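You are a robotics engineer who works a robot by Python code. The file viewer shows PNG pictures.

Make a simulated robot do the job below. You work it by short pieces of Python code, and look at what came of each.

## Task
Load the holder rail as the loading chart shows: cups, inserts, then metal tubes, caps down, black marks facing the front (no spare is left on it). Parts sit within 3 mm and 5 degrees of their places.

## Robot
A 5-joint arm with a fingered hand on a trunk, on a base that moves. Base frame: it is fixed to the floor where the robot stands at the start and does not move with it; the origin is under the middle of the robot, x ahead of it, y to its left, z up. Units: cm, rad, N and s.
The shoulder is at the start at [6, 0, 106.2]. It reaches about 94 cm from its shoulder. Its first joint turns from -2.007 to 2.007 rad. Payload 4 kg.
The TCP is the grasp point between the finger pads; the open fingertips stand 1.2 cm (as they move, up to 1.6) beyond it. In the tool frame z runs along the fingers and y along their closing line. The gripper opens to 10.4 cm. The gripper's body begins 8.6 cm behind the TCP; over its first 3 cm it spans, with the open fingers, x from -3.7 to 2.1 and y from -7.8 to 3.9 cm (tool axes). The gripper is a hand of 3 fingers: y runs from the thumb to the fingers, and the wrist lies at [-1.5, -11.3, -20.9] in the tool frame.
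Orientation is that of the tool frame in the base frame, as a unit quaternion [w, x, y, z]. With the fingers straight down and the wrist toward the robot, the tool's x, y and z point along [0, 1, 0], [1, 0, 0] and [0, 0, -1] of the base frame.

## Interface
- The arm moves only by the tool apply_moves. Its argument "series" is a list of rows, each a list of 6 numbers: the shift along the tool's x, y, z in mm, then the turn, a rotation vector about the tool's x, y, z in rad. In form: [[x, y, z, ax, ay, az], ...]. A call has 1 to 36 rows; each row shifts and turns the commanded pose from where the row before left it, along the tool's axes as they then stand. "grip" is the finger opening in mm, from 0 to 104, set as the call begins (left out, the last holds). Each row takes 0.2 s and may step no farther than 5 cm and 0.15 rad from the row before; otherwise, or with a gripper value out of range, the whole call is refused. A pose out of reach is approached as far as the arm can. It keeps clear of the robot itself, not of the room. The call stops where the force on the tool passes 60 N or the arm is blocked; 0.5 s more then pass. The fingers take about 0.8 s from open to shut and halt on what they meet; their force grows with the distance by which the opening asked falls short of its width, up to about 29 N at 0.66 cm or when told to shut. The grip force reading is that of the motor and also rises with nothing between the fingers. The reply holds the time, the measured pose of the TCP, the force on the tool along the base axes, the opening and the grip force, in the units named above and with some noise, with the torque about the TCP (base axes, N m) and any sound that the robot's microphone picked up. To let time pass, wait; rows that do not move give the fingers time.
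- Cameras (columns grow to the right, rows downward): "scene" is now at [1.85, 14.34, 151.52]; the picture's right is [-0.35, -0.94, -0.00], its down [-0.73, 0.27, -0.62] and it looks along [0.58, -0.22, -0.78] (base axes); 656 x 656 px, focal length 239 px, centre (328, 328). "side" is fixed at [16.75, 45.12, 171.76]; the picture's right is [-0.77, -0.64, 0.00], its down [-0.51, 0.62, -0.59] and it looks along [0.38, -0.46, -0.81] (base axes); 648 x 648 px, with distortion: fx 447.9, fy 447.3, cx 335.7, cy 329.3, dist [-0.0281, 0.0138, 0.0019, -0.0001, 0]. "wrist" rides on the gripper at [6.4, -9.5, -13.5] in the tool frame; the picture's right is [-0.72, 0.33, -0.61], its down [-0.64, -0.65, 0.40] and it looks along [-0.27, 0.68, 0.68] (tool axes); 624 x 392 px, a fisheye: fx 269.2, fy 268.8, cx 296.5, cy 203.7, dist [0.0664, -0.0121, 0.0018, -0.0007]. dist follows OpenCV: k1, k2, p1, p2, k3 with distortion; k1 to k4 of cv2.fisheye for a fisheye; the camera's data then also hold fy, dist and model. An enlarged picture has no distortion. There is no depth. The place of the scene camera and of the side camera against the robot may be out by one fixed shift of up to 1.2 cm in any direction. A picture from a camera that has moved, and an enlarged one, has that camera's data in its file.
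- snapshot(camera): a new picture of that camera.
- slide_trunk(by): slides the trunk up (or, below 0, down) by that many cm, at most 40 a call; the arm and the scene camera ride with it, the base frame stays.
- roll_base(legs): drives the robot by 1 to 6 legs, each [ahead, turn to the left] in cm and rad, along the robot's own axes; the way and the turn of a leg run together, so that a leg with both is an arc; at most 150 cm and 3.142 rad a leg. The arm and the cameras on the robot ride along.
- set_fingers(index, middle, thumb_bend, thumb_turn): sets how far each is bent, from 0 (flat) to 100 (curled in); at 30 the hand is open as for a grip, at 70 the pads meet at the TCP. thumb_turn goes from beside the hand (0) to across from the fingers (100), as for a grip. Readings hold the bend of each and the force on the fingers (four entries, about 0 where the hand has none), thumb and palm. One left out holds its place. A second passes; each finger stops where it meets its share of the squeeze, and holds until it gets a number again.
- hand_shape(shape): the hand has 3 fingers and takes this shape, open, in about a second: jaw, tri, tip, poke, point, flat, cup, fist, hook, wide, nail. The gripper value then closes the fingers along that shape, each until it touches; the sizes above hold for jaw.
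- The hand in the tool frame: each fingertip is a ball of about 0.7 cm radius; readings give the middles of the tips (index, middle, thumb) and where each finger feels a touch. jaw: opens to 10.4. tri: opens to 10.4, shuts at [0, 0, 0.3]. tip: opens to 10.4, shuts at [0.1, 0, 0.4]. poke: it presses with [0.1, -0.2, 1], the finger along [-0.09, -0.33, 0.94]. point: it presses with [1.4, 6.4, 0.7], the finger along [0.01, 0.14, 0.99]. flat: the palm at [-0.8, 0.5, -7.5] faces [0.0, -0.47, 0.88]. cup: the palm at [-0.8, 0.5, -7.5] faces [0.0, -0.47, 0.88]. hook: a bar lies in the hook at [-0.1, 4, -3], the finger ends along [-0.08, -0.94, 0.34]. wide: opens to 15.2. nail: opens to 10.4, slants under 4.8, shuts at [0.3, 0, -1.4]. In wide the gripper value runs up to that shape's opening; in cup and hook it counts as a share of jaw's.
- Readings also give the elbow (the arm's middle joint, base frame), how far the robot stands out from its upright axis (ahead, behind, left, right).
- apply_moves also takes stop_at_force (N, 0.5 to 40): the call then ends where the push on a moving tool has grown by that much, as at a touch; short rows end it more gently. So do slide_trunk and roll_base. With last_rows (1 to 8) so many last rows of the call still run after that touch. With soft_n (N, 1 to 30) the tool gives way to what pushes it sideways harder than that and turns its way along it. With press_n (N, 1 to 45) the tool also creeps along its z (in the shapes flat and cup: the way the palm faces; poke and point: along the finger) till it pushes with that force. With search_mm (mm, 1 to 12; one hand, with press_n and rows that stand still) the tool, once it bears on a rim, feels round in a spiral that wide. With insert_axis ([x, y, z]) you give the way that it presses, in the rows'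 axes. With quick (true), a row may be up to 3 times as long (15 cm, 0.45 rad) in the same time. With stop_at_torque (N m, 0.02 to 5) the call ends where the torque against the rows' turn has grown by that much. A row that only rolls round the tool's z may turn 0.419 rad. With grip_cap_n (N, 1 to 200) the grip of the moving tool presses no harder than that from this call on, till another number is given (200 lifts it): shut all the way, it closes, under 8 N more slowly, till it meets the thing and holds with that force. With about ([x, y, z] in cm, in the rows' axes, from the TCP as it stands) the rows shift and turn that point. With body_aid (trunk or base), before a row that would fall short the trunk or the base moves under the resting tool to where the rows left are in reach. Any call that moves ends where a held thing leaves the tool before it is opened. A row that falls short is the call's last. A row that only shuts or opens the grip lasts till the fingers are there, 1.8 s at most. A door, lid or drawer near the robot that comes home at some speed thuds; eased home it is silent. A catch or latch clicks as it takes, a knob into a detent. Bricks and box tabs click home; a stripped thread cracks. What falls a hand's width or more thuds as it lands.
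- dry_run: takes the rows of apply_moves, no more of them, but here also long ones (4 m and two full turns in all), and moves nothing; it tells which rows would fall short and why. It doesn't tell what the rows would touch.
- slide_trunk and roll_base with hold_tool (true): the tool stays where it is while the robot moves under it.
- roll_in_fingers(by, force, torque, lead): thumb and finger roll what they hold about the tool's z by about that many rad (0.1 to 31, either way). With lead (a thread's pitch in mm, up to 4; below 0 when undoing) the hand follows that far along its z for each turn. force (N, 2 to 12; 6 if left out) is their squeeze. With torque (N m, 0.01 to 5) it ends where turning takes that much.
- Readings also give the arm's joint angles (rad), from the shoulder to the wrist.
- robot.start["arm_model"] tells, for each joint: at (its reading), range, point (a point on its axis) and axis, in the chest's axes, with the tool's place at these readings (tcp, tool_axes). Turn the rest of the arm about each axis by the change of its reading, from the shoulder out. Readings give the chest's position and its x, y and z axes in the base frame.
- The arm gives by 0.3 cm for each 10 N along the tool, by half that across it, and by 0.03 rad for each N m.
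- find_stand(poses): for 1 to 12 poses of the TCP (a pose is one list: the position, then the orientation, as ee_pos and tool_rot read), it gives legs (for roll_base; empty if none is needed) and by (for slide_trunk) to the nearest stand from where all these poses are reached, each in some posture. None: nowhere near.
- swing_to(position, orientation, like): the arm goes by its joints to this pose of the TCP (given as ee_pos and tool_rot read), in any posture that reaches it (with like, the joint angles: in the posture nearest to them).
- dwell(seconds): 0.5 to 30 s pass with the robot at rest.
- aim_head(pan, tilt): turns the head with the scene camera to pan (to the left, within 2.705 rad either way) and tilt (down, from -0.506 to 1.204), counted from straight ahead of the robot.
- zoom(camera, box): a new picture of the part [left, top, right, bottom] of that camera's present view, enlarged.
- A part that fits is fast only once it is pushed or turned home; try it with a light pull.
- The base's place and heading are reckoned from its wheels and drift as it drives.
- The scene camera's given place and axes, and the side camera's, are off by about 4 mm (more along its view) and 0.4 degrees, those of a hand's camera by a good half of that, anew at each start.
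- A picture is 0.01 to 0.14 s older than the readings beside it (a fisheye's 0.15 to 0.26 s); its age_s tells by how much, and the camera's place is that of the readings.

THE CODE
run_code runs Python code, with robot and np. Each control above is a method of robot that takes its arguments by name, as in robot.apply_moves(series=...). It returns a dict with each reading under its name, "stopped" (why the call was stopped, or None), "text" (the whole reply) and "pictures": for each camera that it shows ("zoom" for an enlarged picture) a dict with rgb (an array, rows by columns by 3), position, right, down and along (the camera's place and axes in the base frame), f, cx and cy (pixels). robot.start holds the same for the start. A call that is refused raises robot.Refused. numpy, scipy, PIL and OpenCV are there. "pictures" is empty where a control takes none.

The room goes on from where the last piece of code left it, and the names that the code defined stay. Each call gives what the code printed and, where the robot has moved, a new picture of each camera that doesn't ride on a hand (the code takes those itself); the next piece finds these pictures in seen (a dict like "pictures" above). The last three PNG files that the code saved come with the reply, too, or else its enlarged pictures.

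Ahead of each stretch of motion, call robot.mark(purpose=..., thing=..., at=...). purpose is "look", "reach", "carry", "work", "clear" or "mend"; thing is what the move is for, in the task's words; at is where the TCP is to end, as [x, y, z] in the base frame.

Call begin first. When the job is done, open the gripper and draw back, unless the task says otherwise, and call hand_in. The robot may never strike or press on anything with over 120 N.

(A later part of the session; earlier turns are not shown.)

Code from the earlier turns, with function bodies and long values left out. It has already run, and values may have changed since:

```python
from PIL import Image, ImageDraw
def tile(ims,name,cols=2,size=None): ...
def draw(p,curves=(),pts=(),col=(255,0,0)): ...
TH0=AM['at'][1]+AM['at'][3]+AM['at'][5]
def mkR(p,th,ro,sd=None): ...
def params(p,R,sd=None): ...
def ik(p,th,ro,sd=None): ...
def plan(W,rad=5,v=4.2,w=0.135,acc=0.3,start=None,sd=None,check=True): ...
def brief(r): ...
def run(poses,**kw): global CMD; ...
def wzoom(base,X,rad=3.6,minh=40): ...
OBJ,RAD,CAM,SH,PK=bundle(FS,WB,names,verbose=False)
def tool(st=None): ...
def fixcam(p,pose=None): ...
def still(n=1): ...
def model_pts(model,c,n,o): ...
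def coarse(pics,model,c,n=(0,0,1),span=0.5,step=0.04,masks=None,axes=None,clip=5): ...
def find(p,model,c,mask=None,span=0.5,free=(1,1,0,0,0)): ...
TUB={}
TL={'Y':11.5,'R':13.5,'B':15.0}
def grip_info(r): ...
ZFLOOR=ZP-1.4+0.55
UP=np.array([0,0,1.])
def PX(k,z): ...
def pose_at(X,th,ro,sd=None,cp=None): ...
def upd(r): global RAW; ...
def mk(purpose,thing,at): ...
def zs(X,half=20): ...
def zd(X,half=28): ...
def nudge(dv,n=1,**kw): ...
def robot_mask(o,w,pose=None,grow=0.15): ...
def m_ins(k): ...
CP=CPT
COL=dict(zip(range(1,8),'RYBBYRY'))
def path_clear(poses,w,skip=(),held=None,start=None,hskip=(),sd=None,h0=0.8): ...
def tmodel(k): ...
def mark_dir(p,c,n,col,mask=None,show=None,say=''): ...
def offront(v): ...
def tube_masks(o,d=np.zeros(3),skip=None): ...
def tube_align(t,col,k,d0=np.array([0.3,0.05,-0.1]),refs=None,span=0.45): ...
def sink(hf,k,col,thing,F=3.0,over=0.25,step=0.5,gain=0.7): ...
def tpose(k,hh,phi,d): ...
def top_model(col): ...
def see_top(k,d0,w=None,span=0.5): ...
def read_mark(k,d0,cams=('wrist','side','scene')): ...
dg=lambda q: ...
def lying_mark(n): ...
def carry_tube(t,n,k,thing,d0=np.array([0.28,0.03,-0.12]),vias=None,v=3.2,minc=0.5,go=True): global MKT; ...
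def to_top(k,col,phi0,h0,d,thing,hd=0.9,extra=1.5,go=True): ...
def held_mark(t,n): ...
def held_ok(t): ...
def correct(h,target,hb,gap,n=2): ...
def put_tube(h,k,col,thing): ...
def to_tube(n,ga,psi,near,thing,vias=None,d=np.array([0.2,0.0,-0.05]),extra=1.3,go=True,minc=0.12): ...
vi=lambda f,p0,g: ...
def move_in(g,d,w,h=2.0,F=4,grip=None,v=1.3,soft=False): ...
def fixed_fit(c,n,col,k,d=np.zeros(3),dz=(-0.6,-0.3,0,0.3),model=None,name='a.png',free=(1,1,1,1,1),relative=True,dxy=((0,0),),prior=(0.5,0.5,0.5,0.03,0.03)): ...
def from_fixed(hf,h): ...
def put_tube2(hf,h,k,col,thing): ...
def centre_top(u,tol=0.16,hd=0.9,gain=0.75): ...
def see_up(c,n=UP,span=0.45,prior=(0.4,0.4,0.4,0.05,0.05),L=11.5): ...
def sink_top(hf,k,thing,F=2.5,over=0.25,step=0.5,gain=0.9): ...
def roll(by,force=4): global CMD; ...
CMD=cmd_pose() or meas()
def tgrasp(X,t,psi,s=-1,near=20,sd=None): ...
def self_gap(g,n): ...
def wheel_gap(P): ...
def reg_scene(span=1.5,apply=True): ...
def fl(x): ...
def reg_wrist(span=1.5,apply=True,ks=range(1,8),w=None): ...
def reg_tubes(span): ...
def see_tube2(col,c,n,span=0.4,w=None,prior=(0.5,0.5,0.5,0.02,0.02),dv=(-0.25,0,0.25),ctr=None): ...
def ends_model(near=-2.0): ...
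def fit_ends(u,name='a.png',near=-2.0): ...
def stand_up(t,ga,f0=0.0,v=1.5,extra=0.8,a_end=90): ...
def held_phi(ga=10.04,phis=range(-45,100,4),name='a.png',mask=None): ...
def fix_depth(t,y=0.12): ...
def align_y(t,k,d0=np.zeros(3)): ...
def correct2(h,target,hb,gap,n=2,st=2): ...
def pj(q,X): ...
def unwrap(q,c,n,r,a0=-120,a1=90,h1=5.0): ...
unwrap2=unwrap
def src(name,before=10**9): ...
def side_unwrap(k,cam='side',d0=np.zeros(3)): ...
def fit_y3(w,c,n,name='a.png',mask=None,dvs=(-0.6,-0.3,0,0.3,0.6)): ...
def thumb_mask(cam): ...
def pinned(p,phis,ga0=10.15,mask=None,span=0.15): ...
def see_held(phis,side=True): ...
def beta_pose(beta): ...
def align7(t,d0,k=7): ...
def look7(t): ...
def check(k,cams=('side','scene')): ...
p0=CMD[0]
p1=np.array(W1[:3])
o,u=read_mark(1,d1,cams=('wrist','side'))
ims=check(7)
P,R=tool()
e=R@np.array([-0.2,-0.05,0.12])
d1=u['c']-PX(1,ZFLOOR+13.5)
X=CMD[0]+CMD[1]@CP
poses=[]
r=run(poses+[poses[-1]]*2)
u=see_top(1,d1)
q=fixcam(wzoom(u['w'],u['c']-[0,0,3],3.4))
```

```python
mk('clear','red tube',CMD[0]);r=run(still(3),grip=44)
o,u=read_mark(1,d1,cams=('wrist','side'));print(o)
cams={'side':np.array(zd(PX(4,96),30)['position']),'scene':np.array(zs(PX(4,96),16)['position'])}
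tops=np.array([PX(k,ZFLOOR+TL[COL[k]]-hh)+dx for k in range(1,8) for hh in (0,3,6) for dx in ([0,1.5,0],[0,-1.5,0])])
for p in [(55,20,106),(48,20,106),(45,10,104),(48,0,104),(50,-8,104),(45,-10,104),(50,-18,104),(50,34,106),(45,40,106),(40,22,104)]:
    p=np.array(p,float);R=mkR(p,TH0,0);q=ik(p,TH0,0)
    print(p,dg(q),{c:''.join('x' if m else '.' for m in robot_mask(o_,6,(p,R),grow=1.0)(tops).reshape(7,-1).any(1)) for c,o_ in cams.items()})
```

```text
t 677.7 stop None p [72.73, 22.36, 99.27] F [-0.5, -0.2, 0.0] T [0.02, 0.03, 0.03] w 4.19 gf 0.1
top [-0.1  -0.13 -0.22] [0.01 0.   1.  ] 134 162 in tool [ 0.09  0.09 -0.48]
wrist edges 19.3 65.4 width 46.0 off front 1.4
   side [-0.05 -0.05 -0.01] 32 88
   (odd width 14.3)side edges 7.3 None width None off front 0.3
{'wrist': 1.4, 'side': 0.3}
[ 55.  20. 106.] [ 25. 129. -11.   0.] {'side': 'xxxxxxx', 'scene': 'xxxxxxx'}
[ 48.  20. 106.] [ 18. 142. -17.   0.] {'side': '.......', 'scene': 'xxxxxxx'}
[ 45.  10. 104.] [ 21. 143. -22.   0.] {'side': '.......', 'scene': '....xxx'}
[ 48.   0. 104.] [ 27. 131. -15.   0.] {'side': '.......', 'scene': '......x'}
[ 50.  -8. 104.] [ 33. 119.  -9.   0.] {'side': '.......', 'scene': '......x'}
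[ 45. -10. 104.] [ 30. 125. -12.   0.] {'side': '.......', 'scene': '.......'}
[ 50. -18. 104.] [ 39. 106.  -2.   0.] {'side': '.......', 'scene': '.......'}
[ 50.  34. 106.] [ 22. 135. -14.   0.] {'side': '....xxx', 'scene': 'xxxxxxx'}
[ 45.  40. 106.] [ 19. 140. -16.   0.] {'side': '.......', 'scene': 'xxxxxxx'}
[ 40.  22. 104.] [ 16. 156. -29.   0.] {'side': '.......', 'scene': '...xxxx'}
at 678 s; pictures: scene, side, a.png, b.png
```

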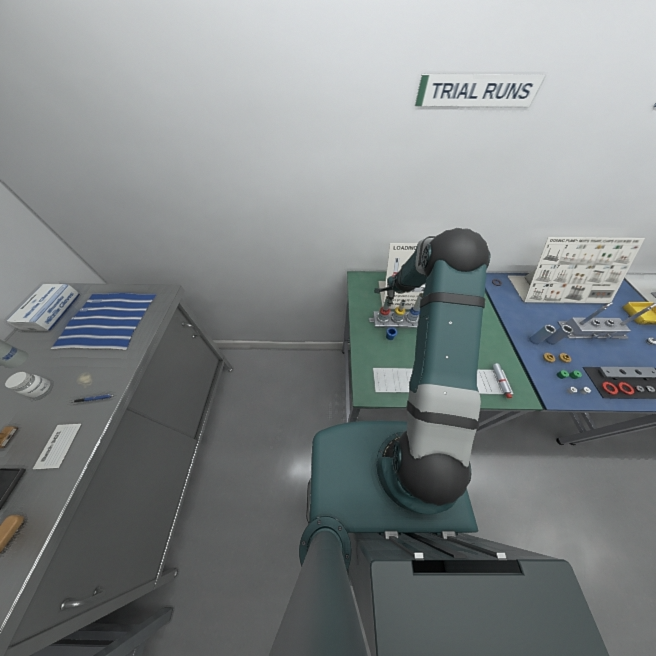

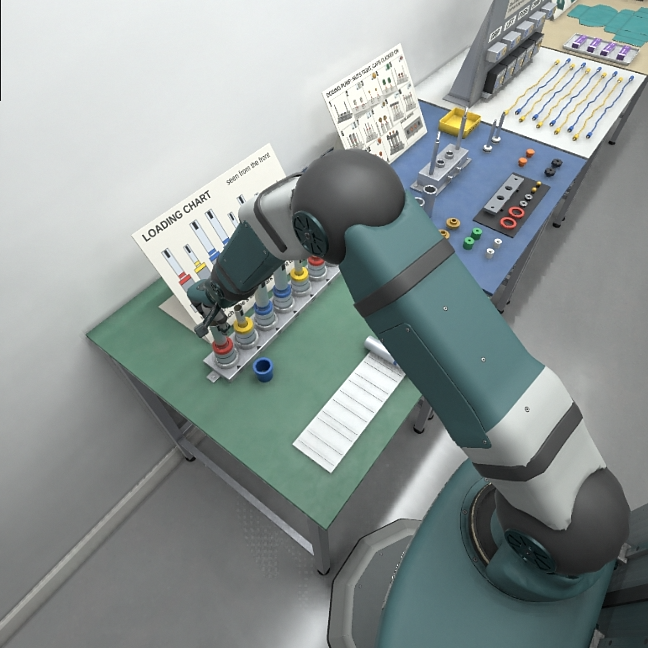

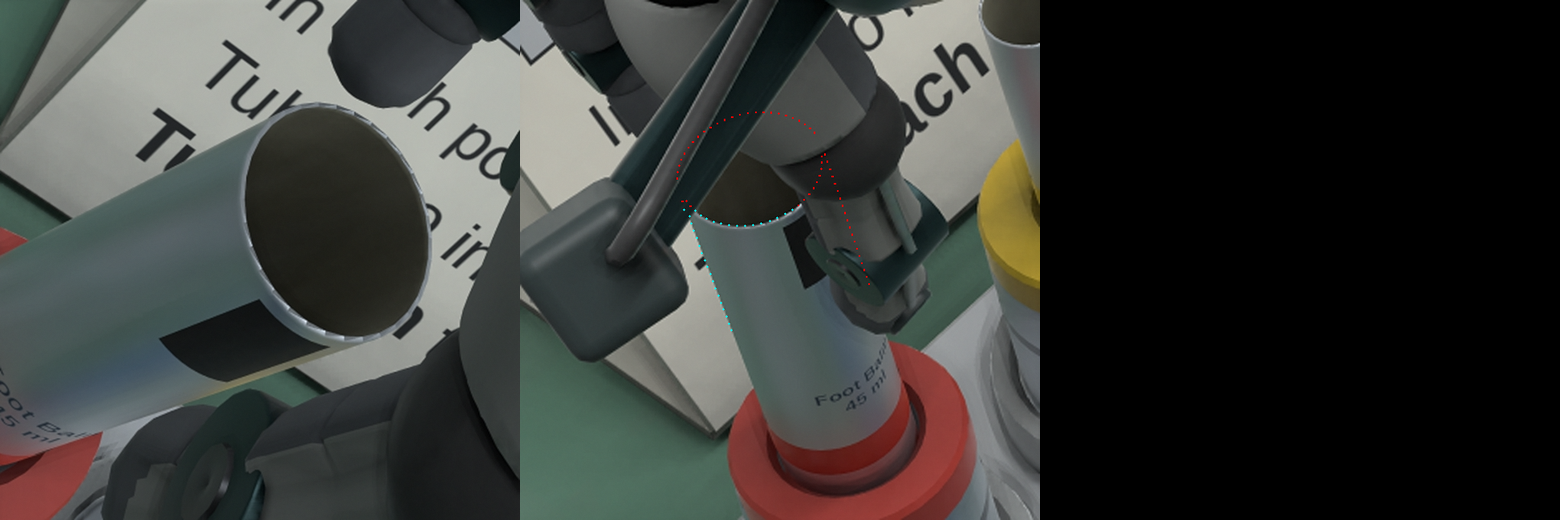

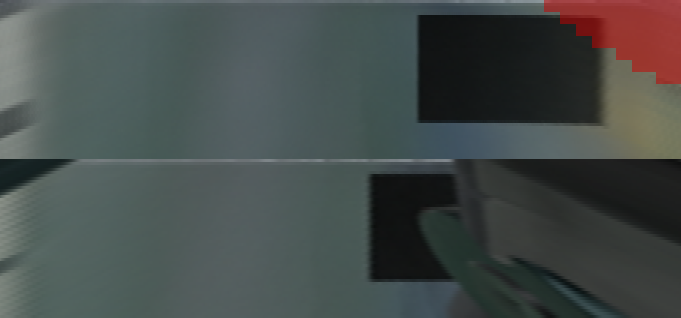

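```python
p0=CMD[0];th,ro,_=params(*CMD);pe=np.array([45,-8,106.])
W=[[*(p0+[0,0,5.5]),th,ro],[*(p0+[-12,-7,7]),TH0,0],[*pe,TH0,0]]
poses=plan(W,rad=3.5,v=4.0,acc=0.3);c=min(path_clear(poses,10.4),path_clear(poses,4.4))
if c>0.4:
    mk('clear','holder rail',pe);r=run(poses+[poses[-1]]*2,grip=104,grip_cap_n=200)
    ims=[]
    for k in range(1,8): ims+=check(k)
    tile(ims,'a.png',5,330)
    tile([zd(PX(4,97),105),zs(PX(4,101),75)],'b.png',2,800)
```

```text
14 rows; clearance [('T1', (2.38, (-1.0, 0.4, -3.0), '1/44')), ('T2', (6.07, (-1.0, 0.9, -3.0), '1/44')), ('T3', (6.7, (0.1, 5.9, 0.4), '16/44')), ('cup1', (7.76, (0.1, 5.9, 0.4), '1/44')), ('chart', (8.09, (0.1, 5.9, 0.4), '1/44')), ('T4', (10.89, (0.1, 5.9, 0.4), '25/44'))]
14 rows; clearance [('T1', (0.8, (0.1, 2.9, 0.4), '1/44')), ('T2', (5.42, (0.1, 2.9, 0.4), '1/44')), ('cup1', (6.99, (0.1, 2.9, 0.4), '1/44')), ('cup2', (8.23, (0.1, 2.9, 0.4), '1/44')), ('T3', (8.44, (0.1, 2.9, 0.4), '13/44')), ('T4', (13.23, (0.4, 3.9, -1.1), '24/44'))]
t 681.2 stop None p [49.78, -5.21, 106.24] F [-0.3, -0.4, -0.6] T [-0.01, 0.0, 0.02] w 9.86 gf 0.0
       edges 7.6 51.7 width 44.1 off front 0.5
1 R side insert [-0.11 -0.03  0.  ] 103 top [-0.03 -0.05 -0.07] axis [ 0.04 -0.02] 112 112 MARK 0.5
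       edges -1.8 41.1 width 42.9 off front 0.3
1 R scene insert [-0.16 -0.09  0.  ] 108 top [-0.06 -0.11 -0.09] axis [ 0.06 -0.02] 112 112 MARK 0.3
       edges 9.3 54.6 width 45.4 off front -1.2
2 Y side insert [ 0.02 -0.06  0.  ] 110 top [0.01 0.11 0.  ] axis [0.03 0.01] 91 92 MARK -1.2
       edges -0.2 43.1 width 43.3 off front -1.5
2 Y scene insert [-0.03 -0.12  0.  ] 114 top [-0.01  0.04 -0.02] axis [0.04 0.01] 92 92 MARK -1.5
       edges 16.2 60.3 width 44.1 off front -0.7
3 B side insert [ 0.07 -0.11  0.  ] 98 top [-0.02 -0.16  0.01] axis [ 0.03 -0.02] 128 128 MARK -0.7
       edges 5.5 48.6 width 43.1 off front -1.7
3 B scene insert [ 0.03 -0.16  0.  ] 93 top [-0.11 -0.22 -0.03] axis [-0.01 -0.  ] 127 128 MARK -1.7
       edges 20.5 64.4 width 43.9 off front -0.5
4 B side insert [-0.01 -0.08  0.  ] 99 top [-0.08 -0.12 -0.07] axis [ 0.03 -0.02] 128 128 MARK -0.5
       edges 10.2 53.4 width 43.2 off front -1.0
4 B scene insert [-0.08 -0.12  0.  ] 94 top [-0.16 -0.15 -0.06] axis [ 0.04 -0.02] 128 128 MARK -1.0
       edges 24.1 None width None off front 0.7
5 Y side insert [-0.04  0.07  0.  ] 110 top [ 0.08  0.07 -0.05] axis [ 0.04 -0.01] 92 92 MARK 0.7
       edges 13.9 57.2 width 43.3 off front 0.1
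5 Y scene insert [-0.1   0.04  0.  ] 113 top [-0.03  0.08  0.02] axis [ 0.05 -0.01] 92 92 MARK 0.1
       edges 26.9 None width None off front -0.2
6 R side insert [-0.07 -0.05  0.  ] 106 top [-0.04  0.03 -0.01] axis [ 0.04 -0.02] 110 112 MARK -0.2
       edges 17.4 60.3 width 42.9 off front -0.2
6 R scene insert [-0.15 -0.06  0.  ] 107 top [-0.1  -0.01 -0.02] axis [ 0.04 -0.02] 112 112 MARK -0.2
       edges 30.3 None width None off front -0.3
7 Y side insert [ 0.02 -0.1   0.  ] 114 top [-0.09 -0.05  0.04] axis [ 0.02 -0.03] 92 92 MARK -0.3
       edges 21.7 None width None off front 0.8
7 Y scene insert [-0.07 -0.11  0.  ] 117 top [-0.12 -0.09  0.05] axis [-0.01  0.01] 91 92 MARK 0.8
at 681 s; pictures: scene, side, a.png, b.png
```

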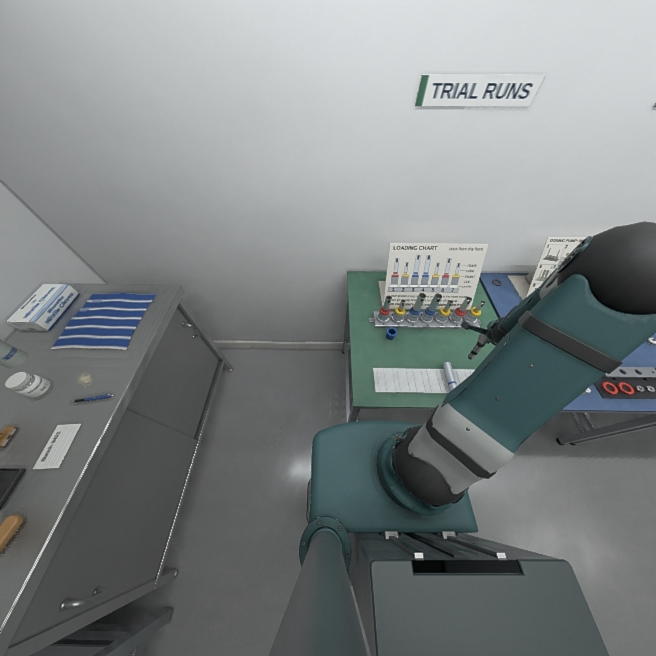

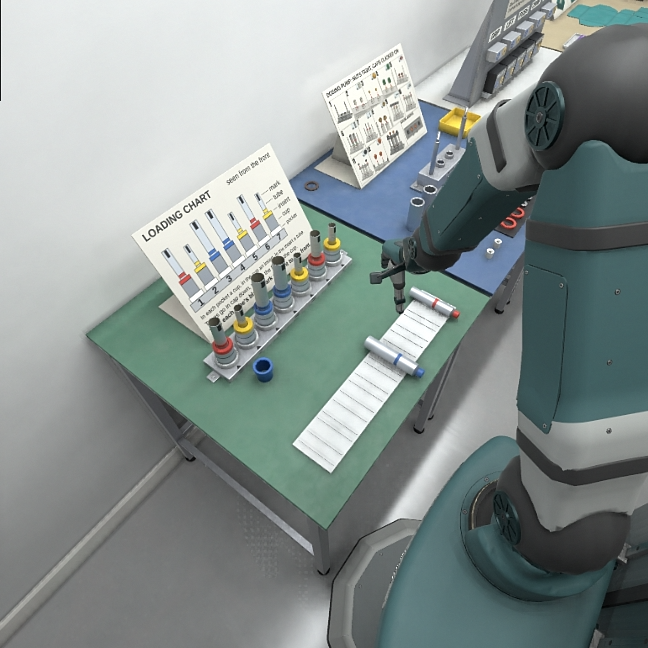

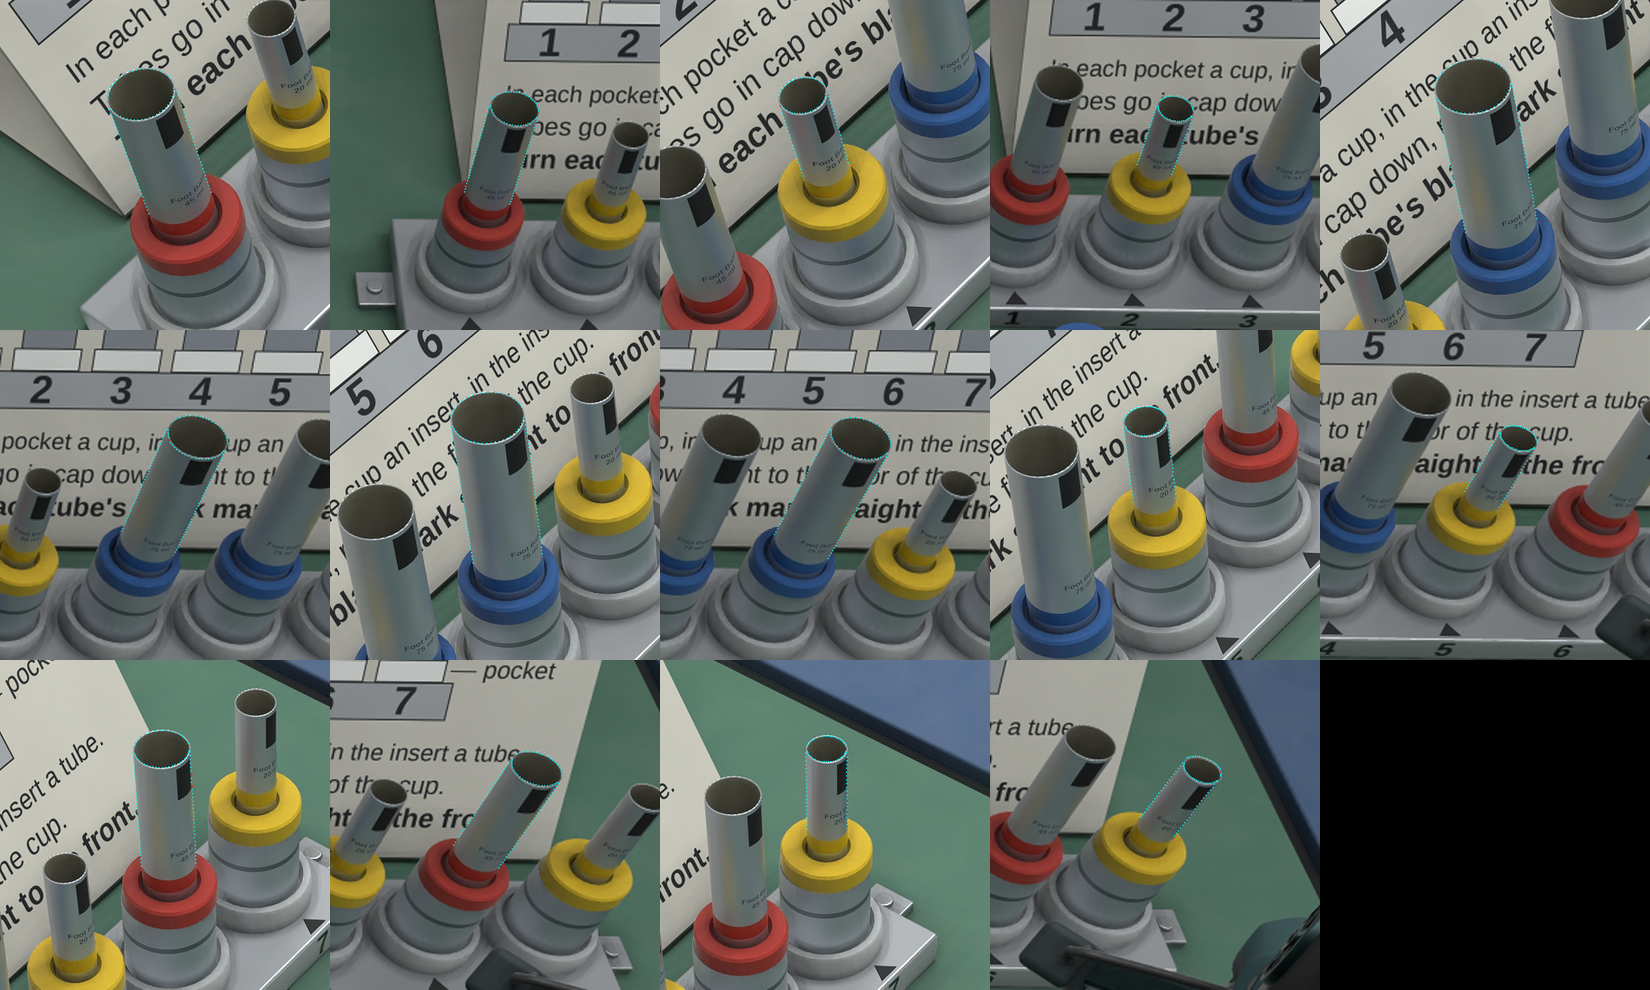

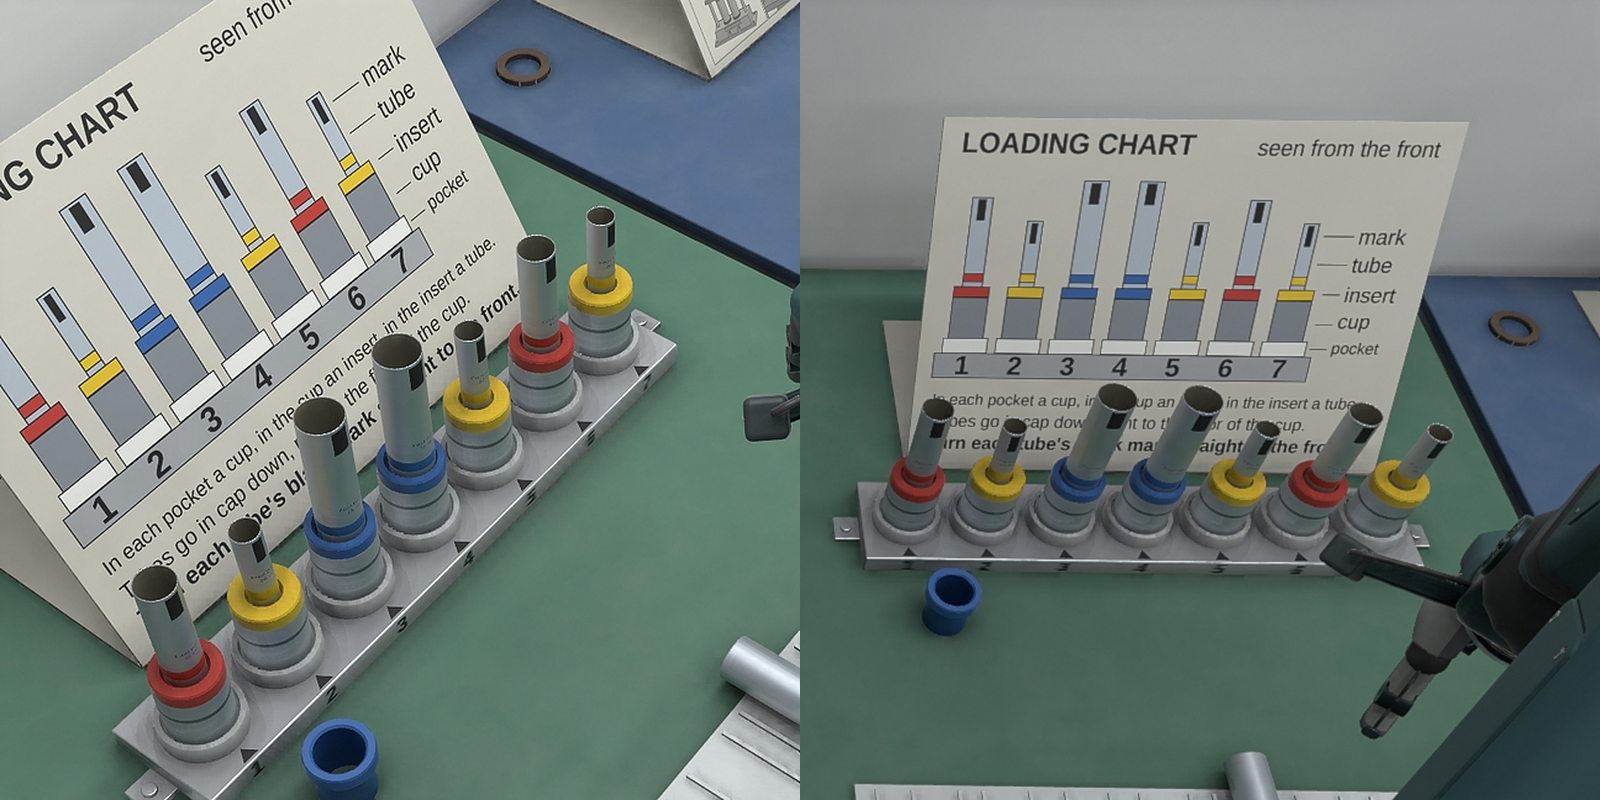

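```python
ims=[]
for n in ('R3','B3'):
    T=TUB[n];q=zd(T['c'],45);m=[x for x in tmodel(n[0]) if x[3]!='far'];E=(np.array([1.,0,0]),np.array([0,1.,0]))
    c=coarse(q,m,T['end'],-T['t'],span=1.5,step=0.05,axes=E);print(n,(c-T['end']).round(2));ims.append(draw(q,[model_pts(m,T['end'],-T['t'],q['position'])[0]]))
q=zd(OBJ['IB1'],24);f=find(q,m_ins('B'),OBJ['IB1'],None,span=1.0);print('IB1',(f['c']-OBJ['IB1']).round(2));ims.append(draw(q,[model_pts(m_ins('B'),OBJ['IB1'],UP,q['position'])[0]]))
tile(ims,'a.png',3,500)
tile([robot.start['pictures']['side']['rgb'],robot.snapshot(camera='side')['pictures']['side']['rgb']],'b.png',2,800)
```

```text
R3 [0.05 0.05 0.  ]
B3 [ 0.  -0.1  0. ]
IB1 [ 0.05 -0.04  0.  ]
at 681 s; pictures: a.png, b.png
```

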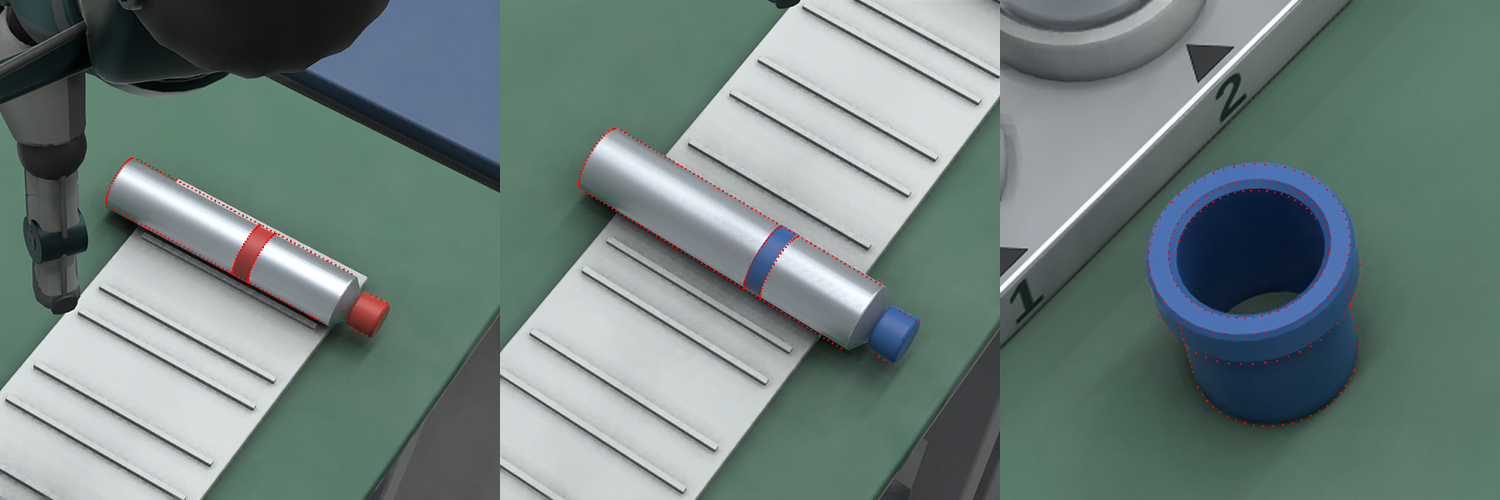

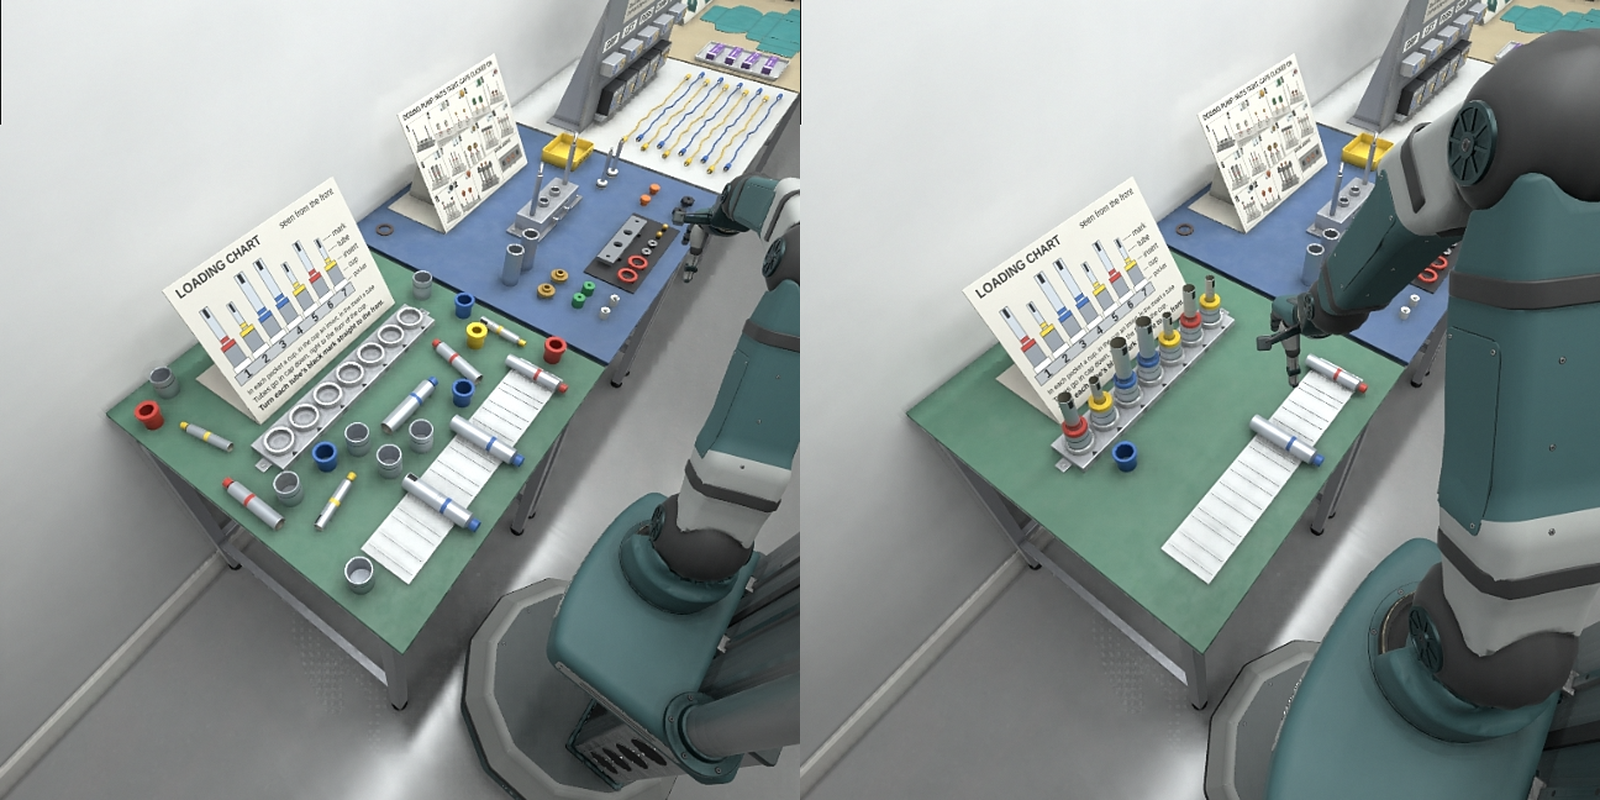

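Request:
hand_in()

```text
Handed in.
```

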